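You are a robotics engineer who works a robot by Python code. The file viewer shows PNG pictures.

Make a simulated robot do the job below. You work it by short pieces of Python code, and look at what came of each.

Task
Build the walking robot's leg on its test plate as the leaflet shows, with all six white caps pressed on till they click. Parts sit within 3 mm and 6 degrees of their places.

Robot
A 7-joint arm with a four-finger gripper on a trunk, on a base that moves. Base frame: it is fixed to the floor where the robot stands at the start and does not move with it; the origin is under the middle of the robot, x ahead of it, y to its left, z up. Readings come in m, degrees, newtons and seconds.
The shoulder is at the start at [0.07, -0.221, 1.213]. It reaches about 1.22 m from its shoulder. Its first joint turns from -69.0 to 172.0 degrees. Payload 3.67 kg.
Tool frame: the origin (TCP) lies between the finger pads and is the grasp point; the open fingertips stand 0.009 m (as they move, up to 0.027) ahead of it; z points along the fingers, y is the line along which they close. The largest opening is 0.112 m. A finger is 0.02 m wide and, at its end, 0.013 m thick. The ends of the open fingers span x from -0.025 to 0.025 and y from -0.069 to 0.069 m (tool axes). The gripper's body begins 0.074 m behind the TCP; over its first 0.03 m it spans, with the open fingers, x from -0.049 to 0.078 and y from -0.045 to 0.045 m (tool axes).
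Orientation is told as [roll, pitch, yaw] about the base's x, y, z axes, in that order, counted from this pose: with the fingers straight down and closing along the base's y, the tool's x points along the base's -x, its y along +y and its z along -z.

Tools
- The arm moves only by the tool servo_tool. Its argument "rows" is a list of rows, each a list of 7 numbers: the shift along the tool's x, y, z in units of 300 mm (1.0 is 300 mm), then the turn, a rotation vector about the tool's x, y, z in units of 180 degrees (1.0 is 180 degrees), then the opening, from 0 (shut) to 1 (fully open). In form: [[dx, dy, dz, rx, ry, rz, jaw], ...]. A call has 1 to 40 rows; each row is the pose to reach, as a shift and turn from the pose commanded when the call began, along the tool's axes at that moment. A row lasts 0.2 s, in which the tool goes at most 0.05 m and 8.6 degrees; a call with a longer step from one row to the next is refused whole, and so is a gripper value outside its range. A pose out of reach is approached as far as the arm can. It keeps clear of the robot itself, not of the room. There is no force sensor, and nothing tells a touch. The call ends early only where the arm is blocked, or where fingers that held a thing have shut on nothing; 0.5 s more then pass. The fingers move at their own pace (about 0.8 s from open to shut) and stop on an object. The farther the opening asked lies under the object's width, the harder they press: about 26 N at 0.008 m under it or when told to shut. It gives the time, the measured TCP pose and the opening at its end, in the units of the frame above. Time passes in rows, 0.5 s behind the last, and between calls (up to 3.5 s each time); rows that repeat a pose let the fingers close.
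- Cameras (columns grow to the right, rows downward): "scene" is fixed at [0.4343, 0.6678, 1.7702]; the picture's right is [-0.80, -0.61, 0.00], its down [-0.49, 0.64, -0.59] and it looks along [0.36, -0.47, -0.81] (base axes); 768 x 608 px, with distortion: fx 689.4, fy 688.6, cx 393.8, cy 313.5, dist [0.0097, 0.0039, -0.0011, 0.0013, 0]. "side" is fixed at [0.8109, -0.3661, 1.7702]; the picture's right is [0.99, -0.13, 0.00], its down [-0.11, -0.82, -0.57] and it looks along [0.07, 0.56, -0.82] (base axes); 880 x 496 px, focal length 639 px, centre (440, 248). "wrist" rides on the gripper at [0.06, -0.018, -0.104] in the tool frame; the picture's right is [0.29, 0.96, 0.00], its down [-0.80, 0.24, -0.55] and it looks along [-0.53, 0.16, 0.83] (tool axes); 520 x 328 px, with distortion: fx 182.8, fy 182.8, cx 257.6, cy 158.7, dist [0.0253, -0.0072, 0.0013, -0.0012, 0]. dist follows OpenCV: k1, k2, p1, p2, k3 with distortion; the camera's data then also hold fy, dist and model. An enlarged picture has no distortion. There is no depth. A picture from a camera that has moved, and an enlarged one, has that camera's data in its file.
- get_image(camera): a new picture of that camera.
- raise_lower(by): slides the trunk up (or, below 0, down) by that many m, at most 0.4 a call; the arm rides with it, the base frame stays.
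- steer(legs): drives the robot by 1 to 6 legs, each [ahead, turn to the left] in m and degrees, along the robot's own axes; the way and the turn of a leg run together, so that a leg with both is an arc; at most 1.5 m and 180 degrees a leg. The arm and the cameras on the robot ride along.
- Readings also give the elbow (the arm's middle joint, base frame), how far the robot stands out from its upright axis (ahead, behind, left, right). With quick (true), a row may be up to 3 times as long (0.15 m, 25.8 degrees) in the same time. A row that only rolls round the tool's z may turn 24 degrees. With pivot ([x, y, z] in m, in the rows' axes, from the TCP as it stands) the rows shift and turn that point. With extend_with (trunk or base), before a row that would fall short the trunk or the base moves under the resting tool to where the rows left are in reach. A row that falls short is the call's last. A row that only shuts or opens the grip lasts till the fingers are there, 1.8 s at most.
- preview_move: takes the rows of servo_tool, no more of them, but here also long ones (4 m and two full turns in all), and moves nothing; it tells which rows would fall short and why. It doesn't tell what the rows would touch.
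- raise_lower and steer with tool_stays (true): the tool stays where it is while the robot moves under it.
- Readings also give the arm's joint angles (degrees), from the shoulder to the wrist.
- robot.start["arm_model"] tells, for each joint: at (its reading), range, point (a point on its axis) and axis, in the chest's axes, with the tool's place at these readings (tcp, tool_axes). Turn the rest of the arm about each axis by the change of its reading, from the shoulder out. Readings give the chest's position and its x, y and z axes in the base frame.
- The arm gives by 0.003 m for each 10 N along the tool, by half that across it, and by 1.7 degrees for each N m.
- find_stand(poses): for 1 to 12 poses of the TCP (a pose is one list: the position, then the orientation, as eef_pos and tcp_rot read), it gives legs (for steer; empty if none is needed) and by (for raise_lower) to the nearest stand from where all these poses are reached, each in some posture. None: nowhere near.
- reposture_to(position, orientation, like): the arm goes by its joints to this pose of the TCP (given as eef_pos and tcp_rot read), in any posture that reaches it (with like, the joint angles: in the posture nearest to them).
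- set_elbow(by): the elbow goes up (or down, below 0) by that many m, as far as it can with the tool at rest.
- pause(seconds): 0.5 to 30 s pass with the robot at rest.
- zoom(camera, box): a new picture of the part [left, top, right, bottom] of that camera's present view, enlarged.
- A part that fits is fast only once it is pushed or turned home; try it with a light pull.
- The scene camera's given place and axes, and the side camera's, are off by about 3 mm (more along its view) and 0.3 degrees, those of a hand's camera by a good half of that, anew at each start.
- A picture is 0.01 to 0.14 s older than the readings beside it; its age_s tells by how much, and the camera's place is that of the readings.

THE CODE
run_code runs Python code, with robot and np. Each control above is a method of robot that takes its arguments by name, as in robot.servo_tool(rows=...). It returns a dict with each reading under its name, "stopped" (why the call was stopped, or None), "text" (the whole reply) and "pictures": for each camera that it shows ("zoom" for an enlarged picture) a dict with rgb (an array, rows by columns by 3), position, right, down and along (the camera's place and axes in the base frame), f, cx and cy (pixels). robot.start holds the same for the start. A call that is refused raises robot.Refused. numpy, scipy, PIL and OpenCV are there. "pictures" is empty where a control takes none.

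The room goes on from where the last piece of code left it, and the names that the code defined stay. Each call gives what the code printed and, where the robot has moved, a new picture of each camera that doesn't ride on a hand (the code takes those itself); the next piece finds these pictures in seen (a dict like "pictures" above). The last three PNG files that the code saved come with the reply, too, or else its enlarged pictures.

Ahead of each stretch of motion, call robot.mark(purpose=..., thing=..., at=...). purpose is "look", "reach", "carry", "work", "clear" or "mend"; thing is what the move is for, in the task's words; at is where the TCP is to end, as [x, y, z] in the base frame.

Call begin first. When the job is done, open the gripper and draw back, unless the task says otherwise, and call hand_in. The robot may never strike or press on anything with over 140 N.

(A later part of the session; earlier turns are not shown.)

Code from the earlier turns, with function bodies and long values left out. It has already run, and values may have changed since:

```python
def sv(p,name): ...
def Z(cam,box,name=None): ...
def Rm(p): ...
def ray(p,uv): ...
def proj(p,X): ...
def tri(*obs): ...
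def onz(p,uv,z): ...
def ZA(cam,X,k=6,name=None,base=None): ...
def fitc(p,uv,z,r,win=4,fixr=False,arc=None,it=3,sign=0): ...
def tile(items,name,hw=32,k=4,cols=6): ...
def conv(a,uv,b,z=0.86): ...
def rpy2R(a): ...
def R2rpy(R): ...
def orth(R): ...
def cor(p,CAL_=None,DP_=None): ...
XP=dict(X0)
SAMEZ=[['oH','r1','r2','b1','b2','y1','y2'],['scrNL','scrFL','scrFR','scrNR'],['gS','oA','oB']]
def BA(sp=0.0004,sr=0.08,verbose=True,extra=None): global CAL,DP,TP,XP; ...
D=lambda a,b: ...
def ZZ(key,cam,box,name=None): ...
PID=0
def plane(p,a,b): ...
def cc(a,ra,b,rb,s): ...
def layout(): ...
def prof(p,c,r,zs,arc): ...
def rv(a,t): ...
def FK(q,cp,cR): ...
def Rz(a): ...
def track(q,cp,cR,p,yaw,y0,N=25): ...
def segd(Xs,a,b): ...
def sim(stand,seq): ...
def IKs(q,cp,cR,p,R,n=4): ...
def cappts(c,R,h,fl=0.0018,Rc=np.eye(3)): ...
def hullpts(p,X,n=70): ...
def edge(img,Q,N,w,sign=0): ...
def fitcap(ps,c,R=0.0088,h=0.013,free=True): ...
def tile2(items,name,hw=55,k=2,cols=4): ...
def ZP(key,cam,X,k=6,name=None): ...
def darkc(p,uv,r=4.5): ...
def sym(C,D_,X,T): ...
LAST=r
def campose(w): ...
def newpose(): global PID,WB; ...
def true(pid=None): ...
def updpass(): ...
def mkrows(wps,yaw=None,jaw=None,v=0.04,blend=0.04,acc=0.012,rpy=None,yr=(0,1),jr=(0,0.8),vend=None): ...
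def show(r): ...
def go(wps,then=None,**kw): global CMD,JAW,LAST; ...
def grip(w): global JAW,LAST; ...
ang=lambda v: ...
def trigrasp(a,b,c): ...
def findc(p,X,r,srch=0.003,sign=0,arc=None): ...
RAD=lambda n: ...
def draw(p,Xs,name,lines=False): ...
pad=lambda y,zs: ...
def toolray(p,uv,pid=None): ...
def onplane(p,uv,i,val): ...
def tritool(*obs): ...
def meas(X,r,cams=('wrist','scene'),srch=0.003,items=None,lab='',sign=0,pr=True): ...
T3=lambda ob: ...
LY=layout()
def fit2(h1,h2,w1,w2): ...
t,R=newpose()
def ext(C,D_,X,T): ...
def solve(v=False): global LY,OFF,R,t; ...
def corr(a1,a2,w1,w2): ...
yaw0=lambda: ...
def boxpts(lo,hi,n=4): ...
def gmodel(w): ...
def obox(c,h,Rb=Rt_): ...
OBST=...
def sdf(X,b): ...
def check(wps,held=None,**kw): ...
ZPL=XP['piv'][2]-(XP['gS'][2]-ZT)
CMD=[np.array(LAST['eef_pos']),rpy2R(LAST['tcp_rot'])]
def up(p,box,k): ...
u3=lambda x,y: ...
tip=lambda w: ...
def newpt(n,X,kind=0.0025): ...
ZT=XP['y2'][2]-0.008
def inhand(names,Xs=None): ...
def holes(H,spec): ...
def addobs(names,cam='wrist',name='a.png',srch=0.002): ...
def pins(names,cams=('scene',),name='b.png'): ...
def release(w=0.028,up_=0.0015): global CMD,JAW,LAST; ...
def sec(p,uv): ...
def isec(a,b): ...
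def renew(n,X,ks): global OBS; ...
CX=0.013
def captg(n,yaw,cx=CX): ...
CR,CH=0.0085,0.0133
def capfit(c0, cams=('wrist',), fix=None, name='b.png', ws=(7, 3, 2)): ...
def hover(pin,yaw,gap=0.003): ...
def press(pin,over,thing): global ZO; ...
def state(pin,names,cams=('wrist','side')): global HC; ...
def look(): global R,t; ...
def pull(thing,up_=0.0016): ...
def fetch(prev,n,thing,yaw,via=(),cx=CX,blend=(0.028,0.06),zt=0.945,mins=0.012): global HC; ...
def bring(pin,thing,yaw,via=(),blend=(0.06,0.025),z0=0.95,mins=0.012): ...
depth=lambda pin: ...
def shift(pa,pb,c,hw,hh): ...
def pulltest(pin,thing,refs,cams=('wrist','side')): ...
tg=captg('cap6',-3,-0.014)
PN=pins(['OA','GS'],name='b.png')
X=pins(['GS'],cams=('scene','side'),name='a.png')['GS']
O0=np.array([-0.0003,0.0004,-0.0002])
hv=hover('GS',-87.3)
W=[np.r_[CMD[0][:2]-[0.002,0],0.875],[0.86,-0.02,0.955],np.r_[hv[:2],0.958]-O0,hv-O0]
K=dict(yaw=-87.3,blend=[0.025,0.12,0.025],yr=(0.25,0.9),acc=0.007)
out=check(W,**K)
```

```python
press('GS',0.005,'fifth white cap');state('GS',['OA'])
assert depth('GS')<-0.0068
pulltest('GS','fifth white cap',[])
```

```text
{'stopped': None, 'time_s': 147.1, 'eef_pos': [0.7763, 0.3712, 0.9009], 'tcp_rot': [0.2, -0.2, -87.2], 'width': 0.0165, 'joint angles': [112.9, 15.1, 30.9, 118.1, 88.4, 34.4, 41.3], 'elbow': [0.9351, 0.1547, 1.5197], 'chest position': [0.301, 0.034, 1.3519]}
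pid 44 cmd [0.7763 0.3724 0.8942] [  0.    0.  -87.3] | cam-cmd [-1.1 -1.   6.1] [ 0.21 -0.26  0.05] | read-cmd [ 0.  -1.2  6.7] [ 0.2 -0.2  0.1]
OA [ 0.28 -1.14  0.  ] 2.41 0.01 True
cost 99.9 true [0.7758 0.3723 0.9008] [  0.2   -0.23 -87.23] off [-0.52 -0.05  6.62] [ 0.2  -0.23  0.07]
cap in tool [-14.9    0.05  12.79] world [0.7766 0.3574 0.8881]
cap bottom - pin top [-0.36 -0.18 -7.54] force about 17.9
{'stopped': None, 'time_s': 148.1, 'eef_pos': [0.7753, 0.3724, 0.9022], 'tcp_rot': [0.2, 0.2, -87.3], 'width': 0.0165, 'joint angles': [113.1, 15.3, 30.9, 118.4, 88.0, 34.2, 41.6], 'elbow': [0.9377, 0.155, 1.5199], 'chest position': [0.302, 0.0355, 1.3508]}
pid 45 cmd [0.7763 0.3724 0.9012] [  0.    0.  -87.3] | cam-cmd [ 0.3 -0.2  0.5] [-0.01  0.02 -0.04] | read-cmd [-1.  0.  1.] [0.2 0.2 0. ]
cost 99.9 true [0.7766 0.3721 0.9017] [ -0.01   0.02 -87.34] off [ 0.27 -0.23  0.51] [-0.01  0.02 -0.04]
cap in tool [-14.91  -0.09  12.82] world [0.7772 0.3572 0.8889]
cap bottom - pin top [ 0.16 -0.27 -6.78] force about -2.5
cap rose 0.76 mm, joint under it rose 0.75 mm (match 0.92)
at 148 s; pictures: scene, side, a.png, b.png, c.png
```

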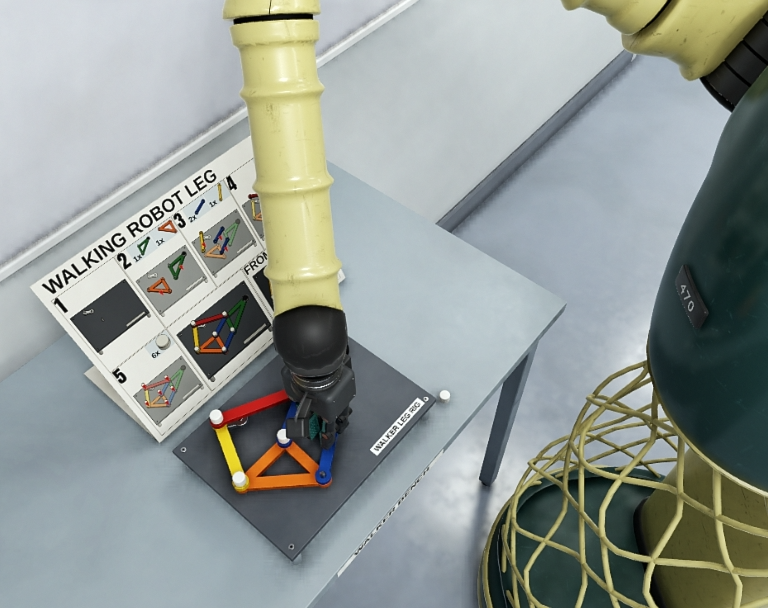

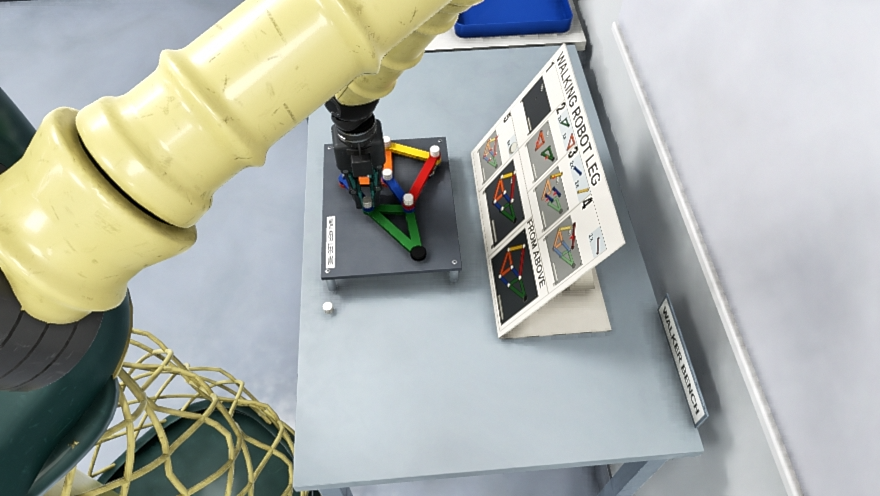

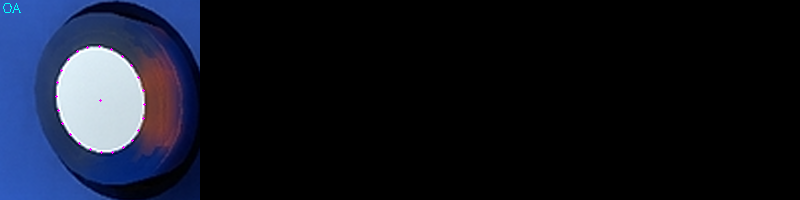

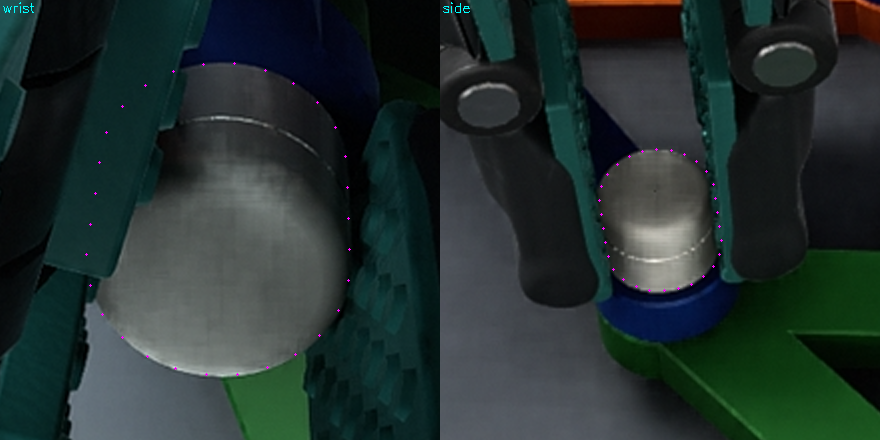

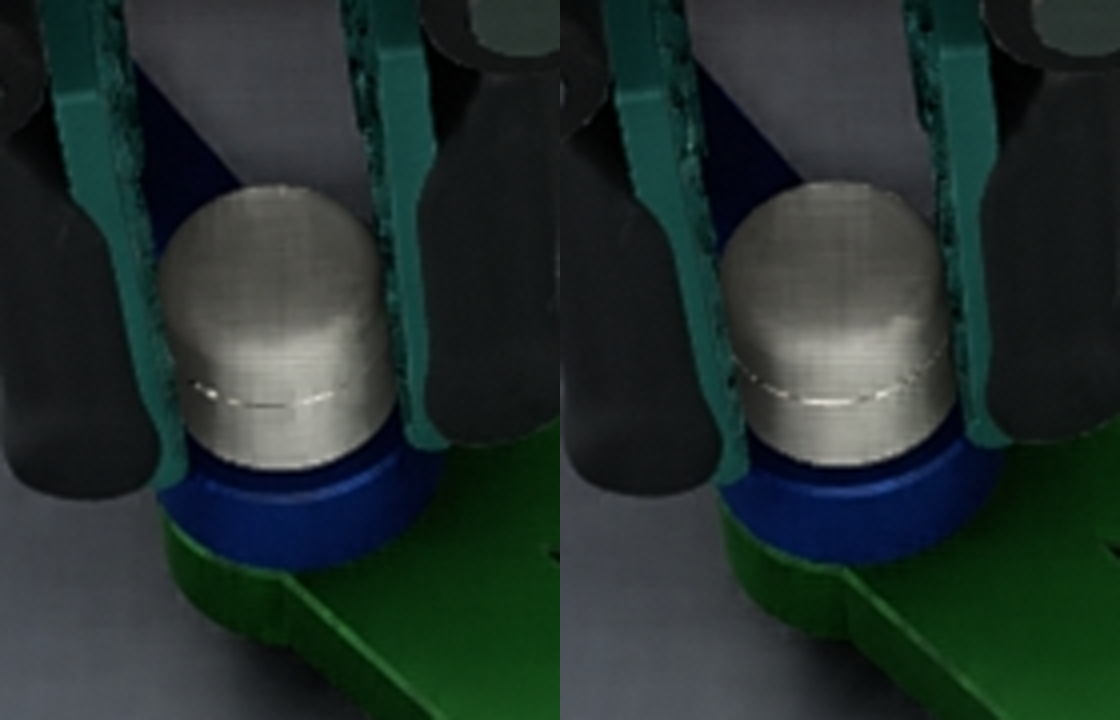

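```python
robot.mark(purpose='clear',thing='fifth white cap',at=[float(t[0]),float(t[1]),0.945])
release(up_=-0.001)
O0=np.array([-0.0002,0.0003,0.0006])
tg=captg('cap1',-87)
W=[np.r_[CMD[0][:2],0.95],np.r_[tg[:2],0.935]-O0,tg-O0];K=dict(yaw=-87,blend=[0.025,0.045],acc=0.008)
out=check(W,**K);assert min(v[0] for k,v in out.items() if k!='work')>0.012
assert robot.preview_move(rows=mkrows(W,**K)[0])['text']=='every row is in reach'
robot.mark(purpose='reach',thing='sixth white cap',at=tg.tolist())
go(W,then=0.0,**K);look();assert abs(LAST['width']-0.017)<0.0015
HC=capfit(R.T@(XP['cap1']-t)*[1,0,1],fix=2,name='a.png');assert abs(HC[0]-CX)<0.003
PN=pins(['OA'],name='a.png');renew('OA',PN['OA'],['c%d_OAx'%PID])
bring('OA','sixth white cap',-85,blend=(0.045,0.025),z0=0.945)
state('OA',['scrNL','scrFL','crkc'],cams=('wrist',));sv(WB,'c.png')
```

```text
{'stopped': None, 'time_s': 148.8, 'eef_pos': [0.7765, 0.3728, 0.9004], 'tcp_rot': [0.1, 0.2, -87.3], 'width': 0.0279, 'joint angles': [113.0, 15.2, 30.9, 118.3, 88.0, 34.1, 41.6], 'elbow': [0.9372, 0.153, 1.5191], 'chest position': [0.302, 0.0354, 1.3509]}
14 rows {'plate': (0.019, 12), 'work': (-0.016, 0)} q [101.  26.  25. 136.  45.  44.  74.] e 0.0 every row is in reach
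{'stopped': None, 'time_s': 152.4, 'eef_pos': [0.692, 0.1792, 0.8286], 'tcp_rot': [-0.1, 0.1, -86.7], 'width': 0.0167, 'joint angles': [101.1, 26.2, 25.3, 136.5, 44.8, 44.6, 73.1], 'elbow': [0.9971, 0.0805, 1.4114], 'chest position': [0.3021, 0.0353, 1.3509]}
pid 46 cmd [0.6925 0.1795 0.8288] [  0.   0. -87.] | cam-cmd [-0.  -1.3  0.7] [-0.05 -0.04  0.18] | read-cmd [-0.5 -0.3 -0.2] [-0.1  0.1  0.3]
cap in tool [14.03  0.01 12.7 ] world [0.6914 0.1929 0.8162]
   OAx scene [-0.08  0.07] 2.44 0.05
15 rows {'plate': (0.02, 0), 'work': (-0.009, 14)} q [114.   9.  33. 117.  93.  33.  40.] e 0.0 every row is in reach
{'stopped': None, 'time_s': 155.9, 'eef_pos': [0.7374, 0.4126, 0.9116], 'tcp_rot': [-0.1, -0.3, -85.1], 'width': 0.0167, 'joint angles': [113.1, 10.4, 34.3, 116.6, 92.5, 35.3, 40.5], 'elbow': [0.9116, 0.1914, 1.5255], 'chest position': [0.3019, 0.0353, 1.3505]}
pid 47 cmd [0.7392 0.412  0.9111] [  0.   0. -85.] | cam-cmd [-1.4  0.1  0.5] [-0.08 -0.24 -0.13] | read-cmd [-1.8  0.6  0.5] [-0.1 -0.3 -0.1]
scrNL out of view
scrFL [-0.59  0.26  0.  ] 1.69 0.06 True
crkc [-0.61  0.24  0.  ] 1.7 0.08 True
cost 100.1 true [0.7379 0.4123 0.9117] [ -0.08  -0.28 -85.15] off [-1.27  0.37  0.56] [-0.08 -0.28 -0.15]
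cap in tool [14.06  0.03 12.46] world [0.7368 0.4263 0.8992]
cap bottom - pin top [-1.   -0.08  3.55] force about -2.3
at 156 s; pictures: scene, side, a.png, b.png, c.png
```

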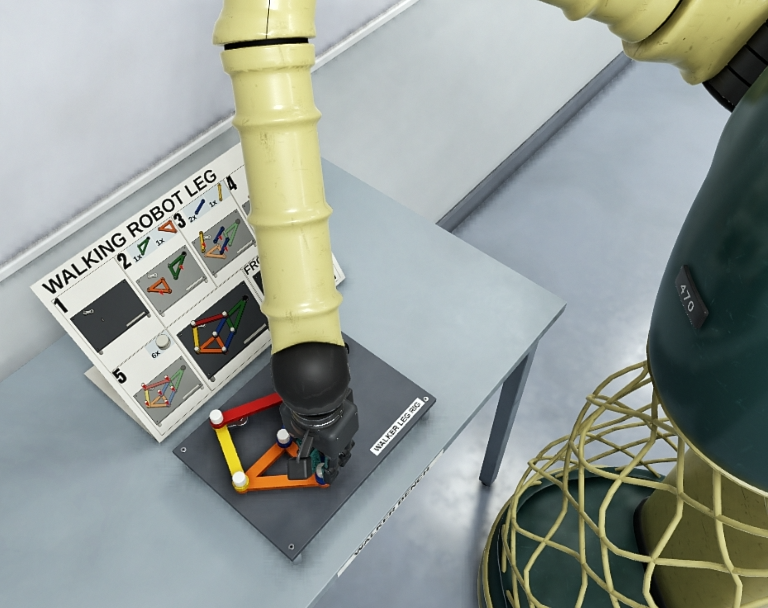

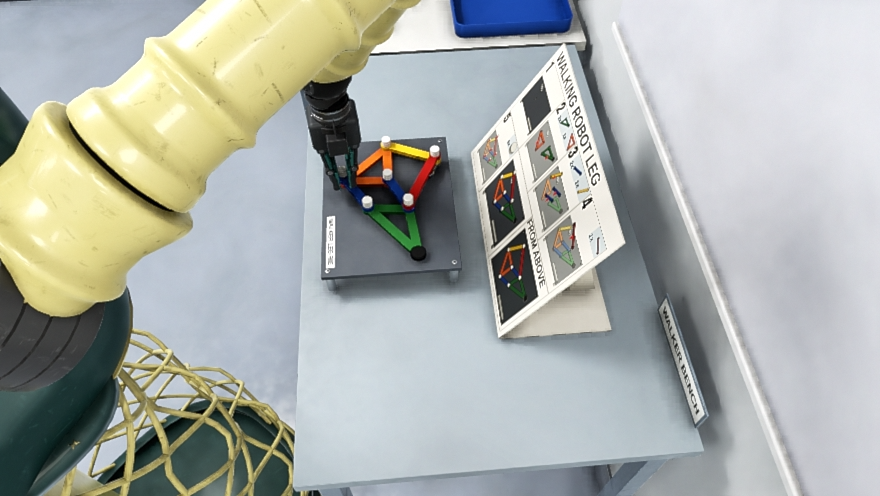

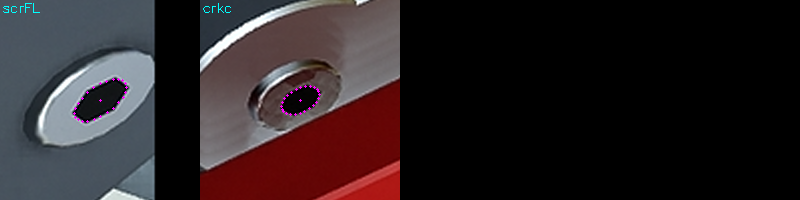

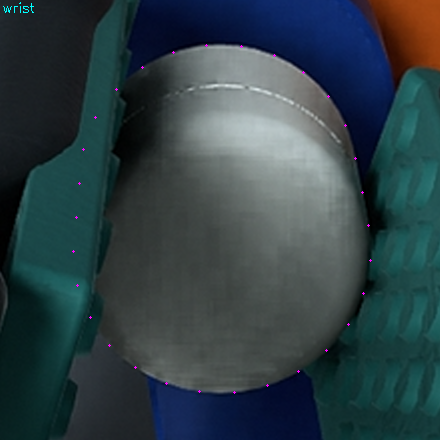

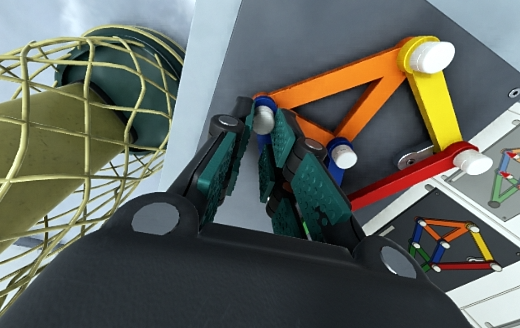

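```python
HC=capfit(HC,cams=('wrist','side'));print(((t+R@(HC+[0,0,CH]))-XP['OA'])*1000)
press('OA',0.005,'sixth white cap');state('OA',['crkc'])
assert depth('OA')<-0.0068
pulltest('OA','sixth white cap',['crkc'])
```

```text
cap in tool [13.94  0.11 12.8 ] world [0.7369 0.4262 0.8988]
[-0.9051 -0.193   3.2074]
{'stopped': None, 'time_s': 157.3, 'eef_pos': [0.7401, 0.4126, 0.8995], 'tcp_rot': [-0.2, 0.2, -85.0], 'width': 0.0167, 'joint angles': [112.0, 10.2, 33.8, 115.9, 91.2, 34.6, 41.0], 'elbow': [0.91, 0.1955, 1.5168], 'chest position': [0.3016, 0.0342, 1.3491]}
pid 48 cmd [0.74   0.4121 0.8946] [  0.   0. -85.] | cam-cmd [-1.2 -1.3  5.8] [-0.02  0.15  0.03] | read-cmd [0.1 0.5 4.9] [-0.2  0.2  0. ]
crkc [-0.14  0.03  0.  ] 1.7 0.05 True
cost 102.9 true [0.74   0.4121 0.8998] [ -0.09   0.17 -85.  ] off [ 0.01 -0.04  5.21] [-0.09  0.17 -0.  ]
cap in tool [14.36 -0.21 11.88] world [0.7385 0.4264 0.888 ]
cap bottom - pin top [ 0.78  0.15 -7.6 ] force about 15.5
{'stopped': None, 'time_s': 158.1, 'eef_pos': [0.74, 0.4127, 0.8996], 'tcp_rot': [0.0, 0.0, -85.0], 'width': 0.0167, 'joint angles': [112.1, 10.1, 33.8, 116.0, 91.3, 34.7, 41.1], 'elbow': [0.9139, 0.1966, 1.5144], 'chest position': [0.3028, 0.0354, 1.3508]}
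pid 49 cmd [0.74   0.4121 0.9009] [  0.   0. -85.] | cam-cmd [-0.8 -0.9 -1. ] [-0.13 -0.03  0.  ] | read-cmd [-0.   0.6 -1.3] [0. 0. 0.]
crkc [-0.88  0.33  0.  ] 1.68 0.05 True
cost 104.6 true [0.74   0.4121 0.8999] [ -0.05  -0.02 -85.02] off [-0.01 -0.   -0.99] [-0.05 -0.02 -0.02]
cap in tool [14.34 -0.21 11.85] world [0.7385 0.4264 0.888 ]
cap bottom - pin top [ 0.79  0.07 -7.56] force about -5.2
cap rose 0.04 mm, joint under it rose 0.07 mm (match 0.95)
at 158 s; pictures: scene, side, a.png, b.png, c.png
```

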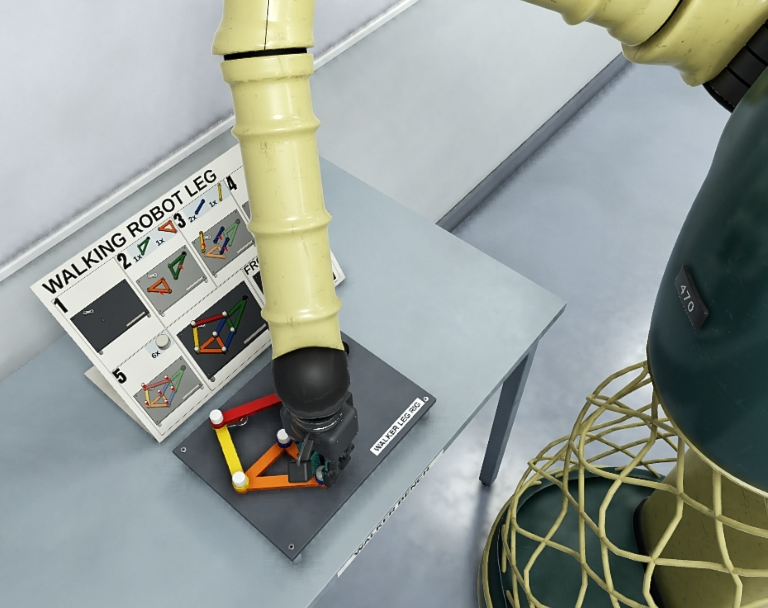

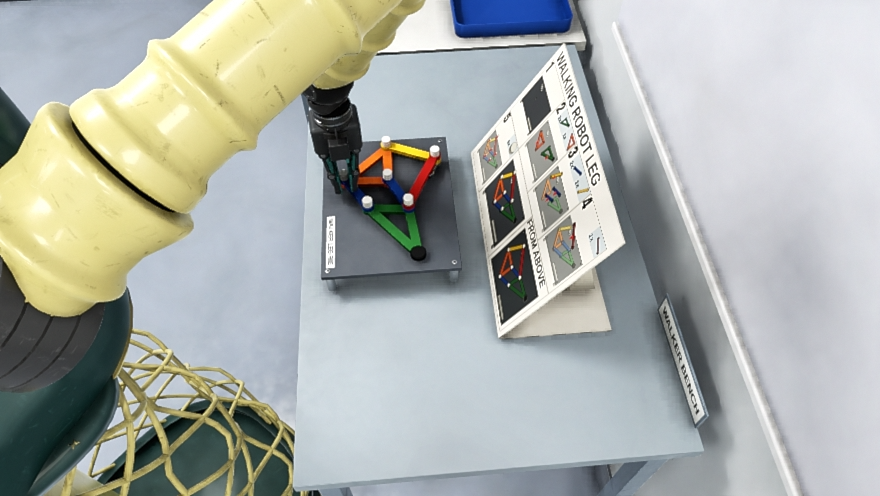

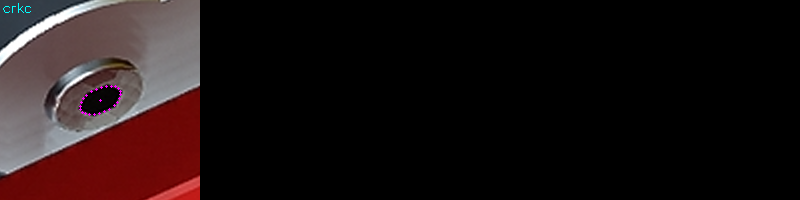

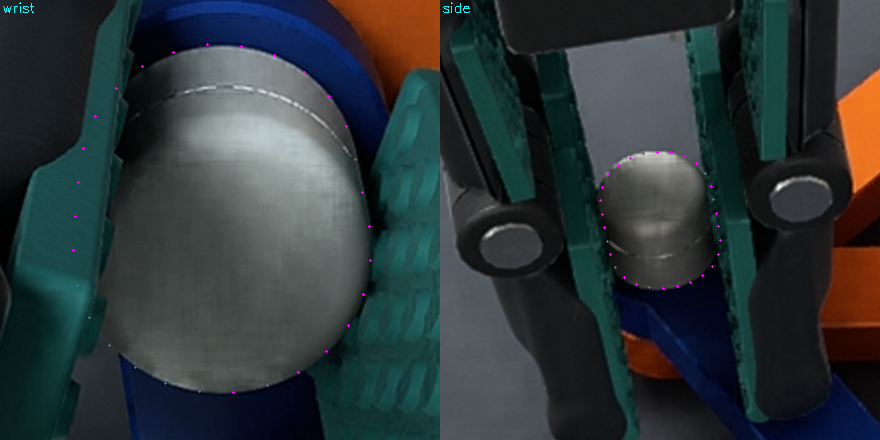

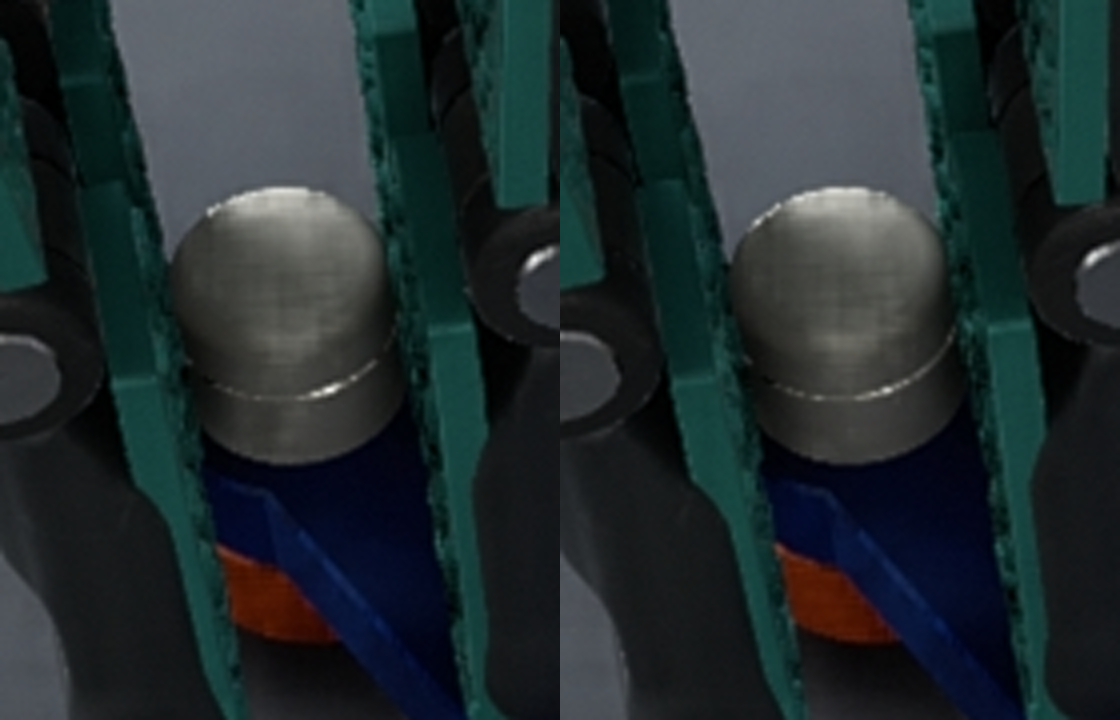

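```python
robot.mark(purpose='clear',thing='sixth white cap',at=[0.66,0.37,1.05])
grip(0.03)
W=[np.r_[CMD[0][:2],0.98],[0.66,0.37,1.05]];K=dict(jaw=0.112,jr=(0.3,0.95),blend=0.04,acc=0.008)
check(W,**K);go(W,**K);look()
items=[]
for n,k in [('piv','piv'),('crk','crk'),('OB','B'),('GT','T'),('GS','S'),('OA','A')]:
    c=XP[n]+[0,0,CH-0.0075];ps=[ZP('c_fin','scene',c,6),ZP('s_fin','side',c,6)];x=fitcap(ps,c,R=CR,h=CH,free=False)
    print(n,'off its place mm',((x[:2]-LY[k])*1000).round(2),'depth on pin',round((x[2]-CH-XP[n][2])*1000,2))
    for p in ps:
        Q,_=hullpts(p,cappts(x[:3],CR,CH),30);items.append((p,Q.mean(0),Q,n))
tile2(items,'a.png')
c=np.r_[LY['F'],XP['foot'][2]+ZPL-ZT];ob=[]
for cam in ('scene','side'):
    p=ZP('x_ft',cam,c,6);ob.append((p,findc(p,c,0.0123,0.002)[0]))
print('foot',(tri(*ob)[0]-c)*1000)
ZP('c_fin','scene',[0.825,0.385,0.87],3.4,'b.png');ZP('s_fin','side',[0.825,0.37,0.875],3.5,'c.png');
```

```text
{'stopped': None, 'time_s': 158.7, 'eef_pos': [0.7405, 0.4126, 0.8995], 'tcp_rot': [0.0, 0.0, -85.0], 'width': 0.03, 'joint angles': [112.1, 10.2, 33.8, 116.0, 91.3, 34.7, 41.0], 'elbow': [0.9139, 0.1966, 1.5144], 'chest position': [0.303, 0.0353, 1.351]}
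10 rows {'plate': (0.024, 0), 'work': (-0.016, 0)} q [127.  12.  42. 131. 100.  40.  45.] e 0.0 every row is in reach
{'stopped': None, 'time_s': 161.1, 'eef_pos': [0.6604, 0.3707, 1.051], 'tcp_rot': [-0.1, 0.0, -85.1], 'width': 0.1119, 'joint angles': [127.1, 12.0, 41.7, 130.6, 100.5, 39.3, 44.9], 'elbow': [0.8745, 0.1451, 1.6389], 'chest position': [0.3032, 0.0352, 1.3511]}
pid 50 cmd [0.66 0.37 1.05] [  0.   0. -85.] | cam-cmd [0.4 0.1 0.7] [-0.2  -0.02  0.  ] | read-cmd [0.4 0.7 1. ] [-0.1  0.  -0.1]
piv off its place mm [-0.08  0.04] depth on pin -7.46
crk off its place mm [-0.05  0.01] depth on pin -7.5
OB off its place mm [0.93 0.33] depth on pin -7.47
GT off its place mm [-1.19  0.34] depth on pin -7.66
GS off its place mm [-1.26 -0.04] depth on pin -7.51
OA off its place mm [0.32 1.09] depth on pin -7.39
foot [-0.5733 -0.0333 -0.2453]
at 161 s; pictures: scene, side, a.png, b.png, c.png
```

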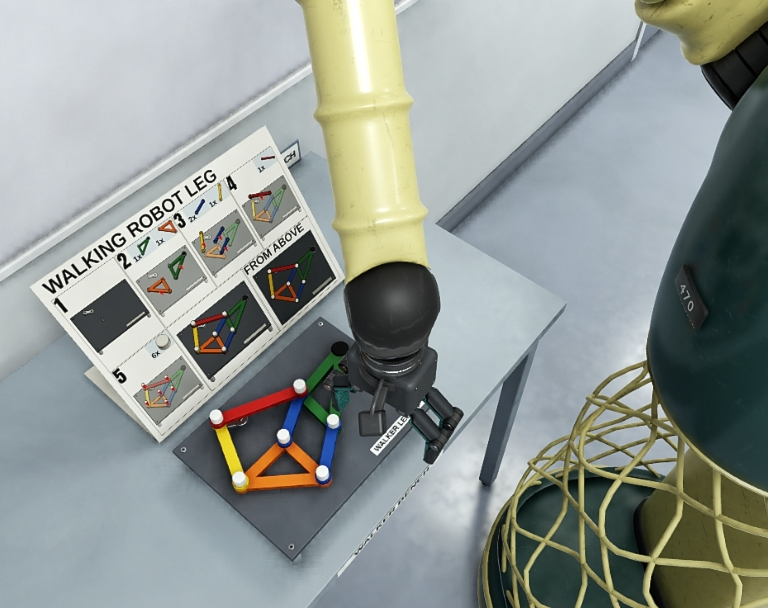

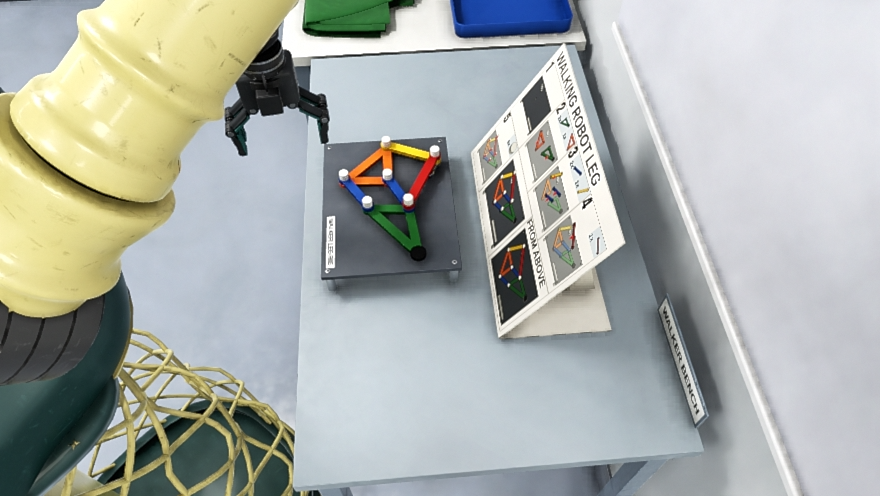

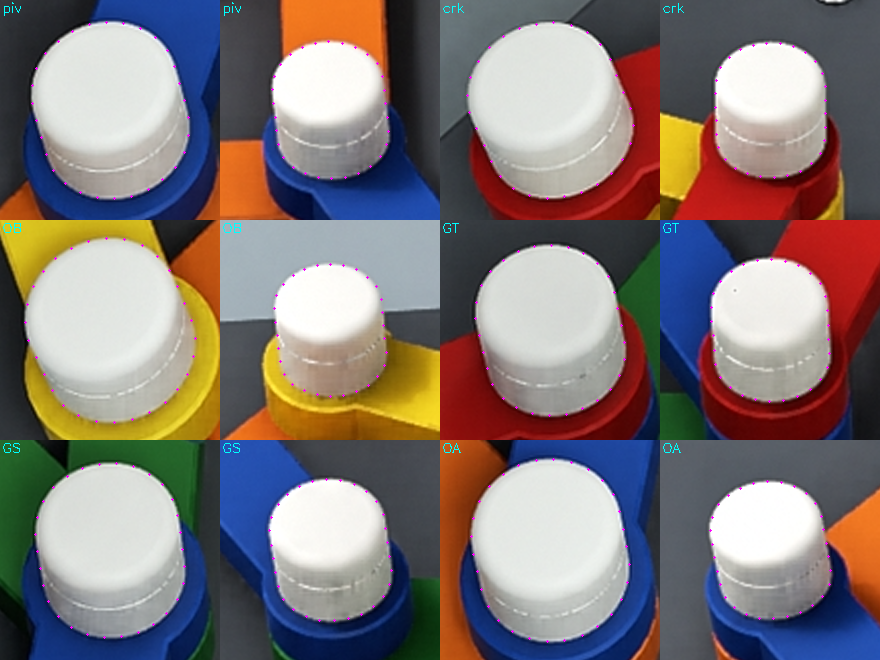

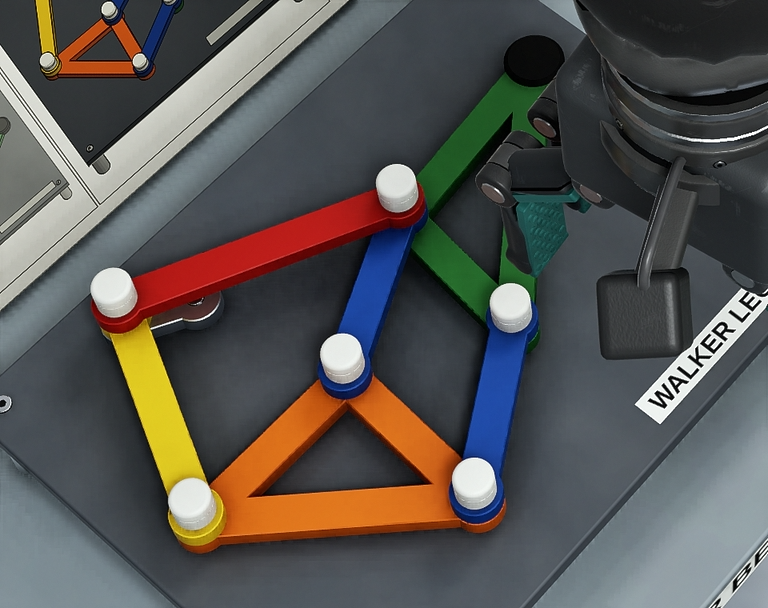

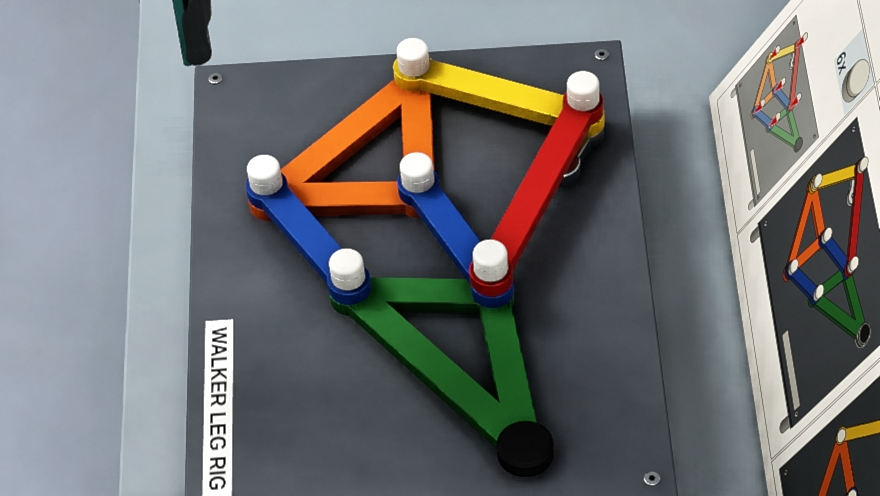

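Request:
hand_in()

```text
Handed in.
```

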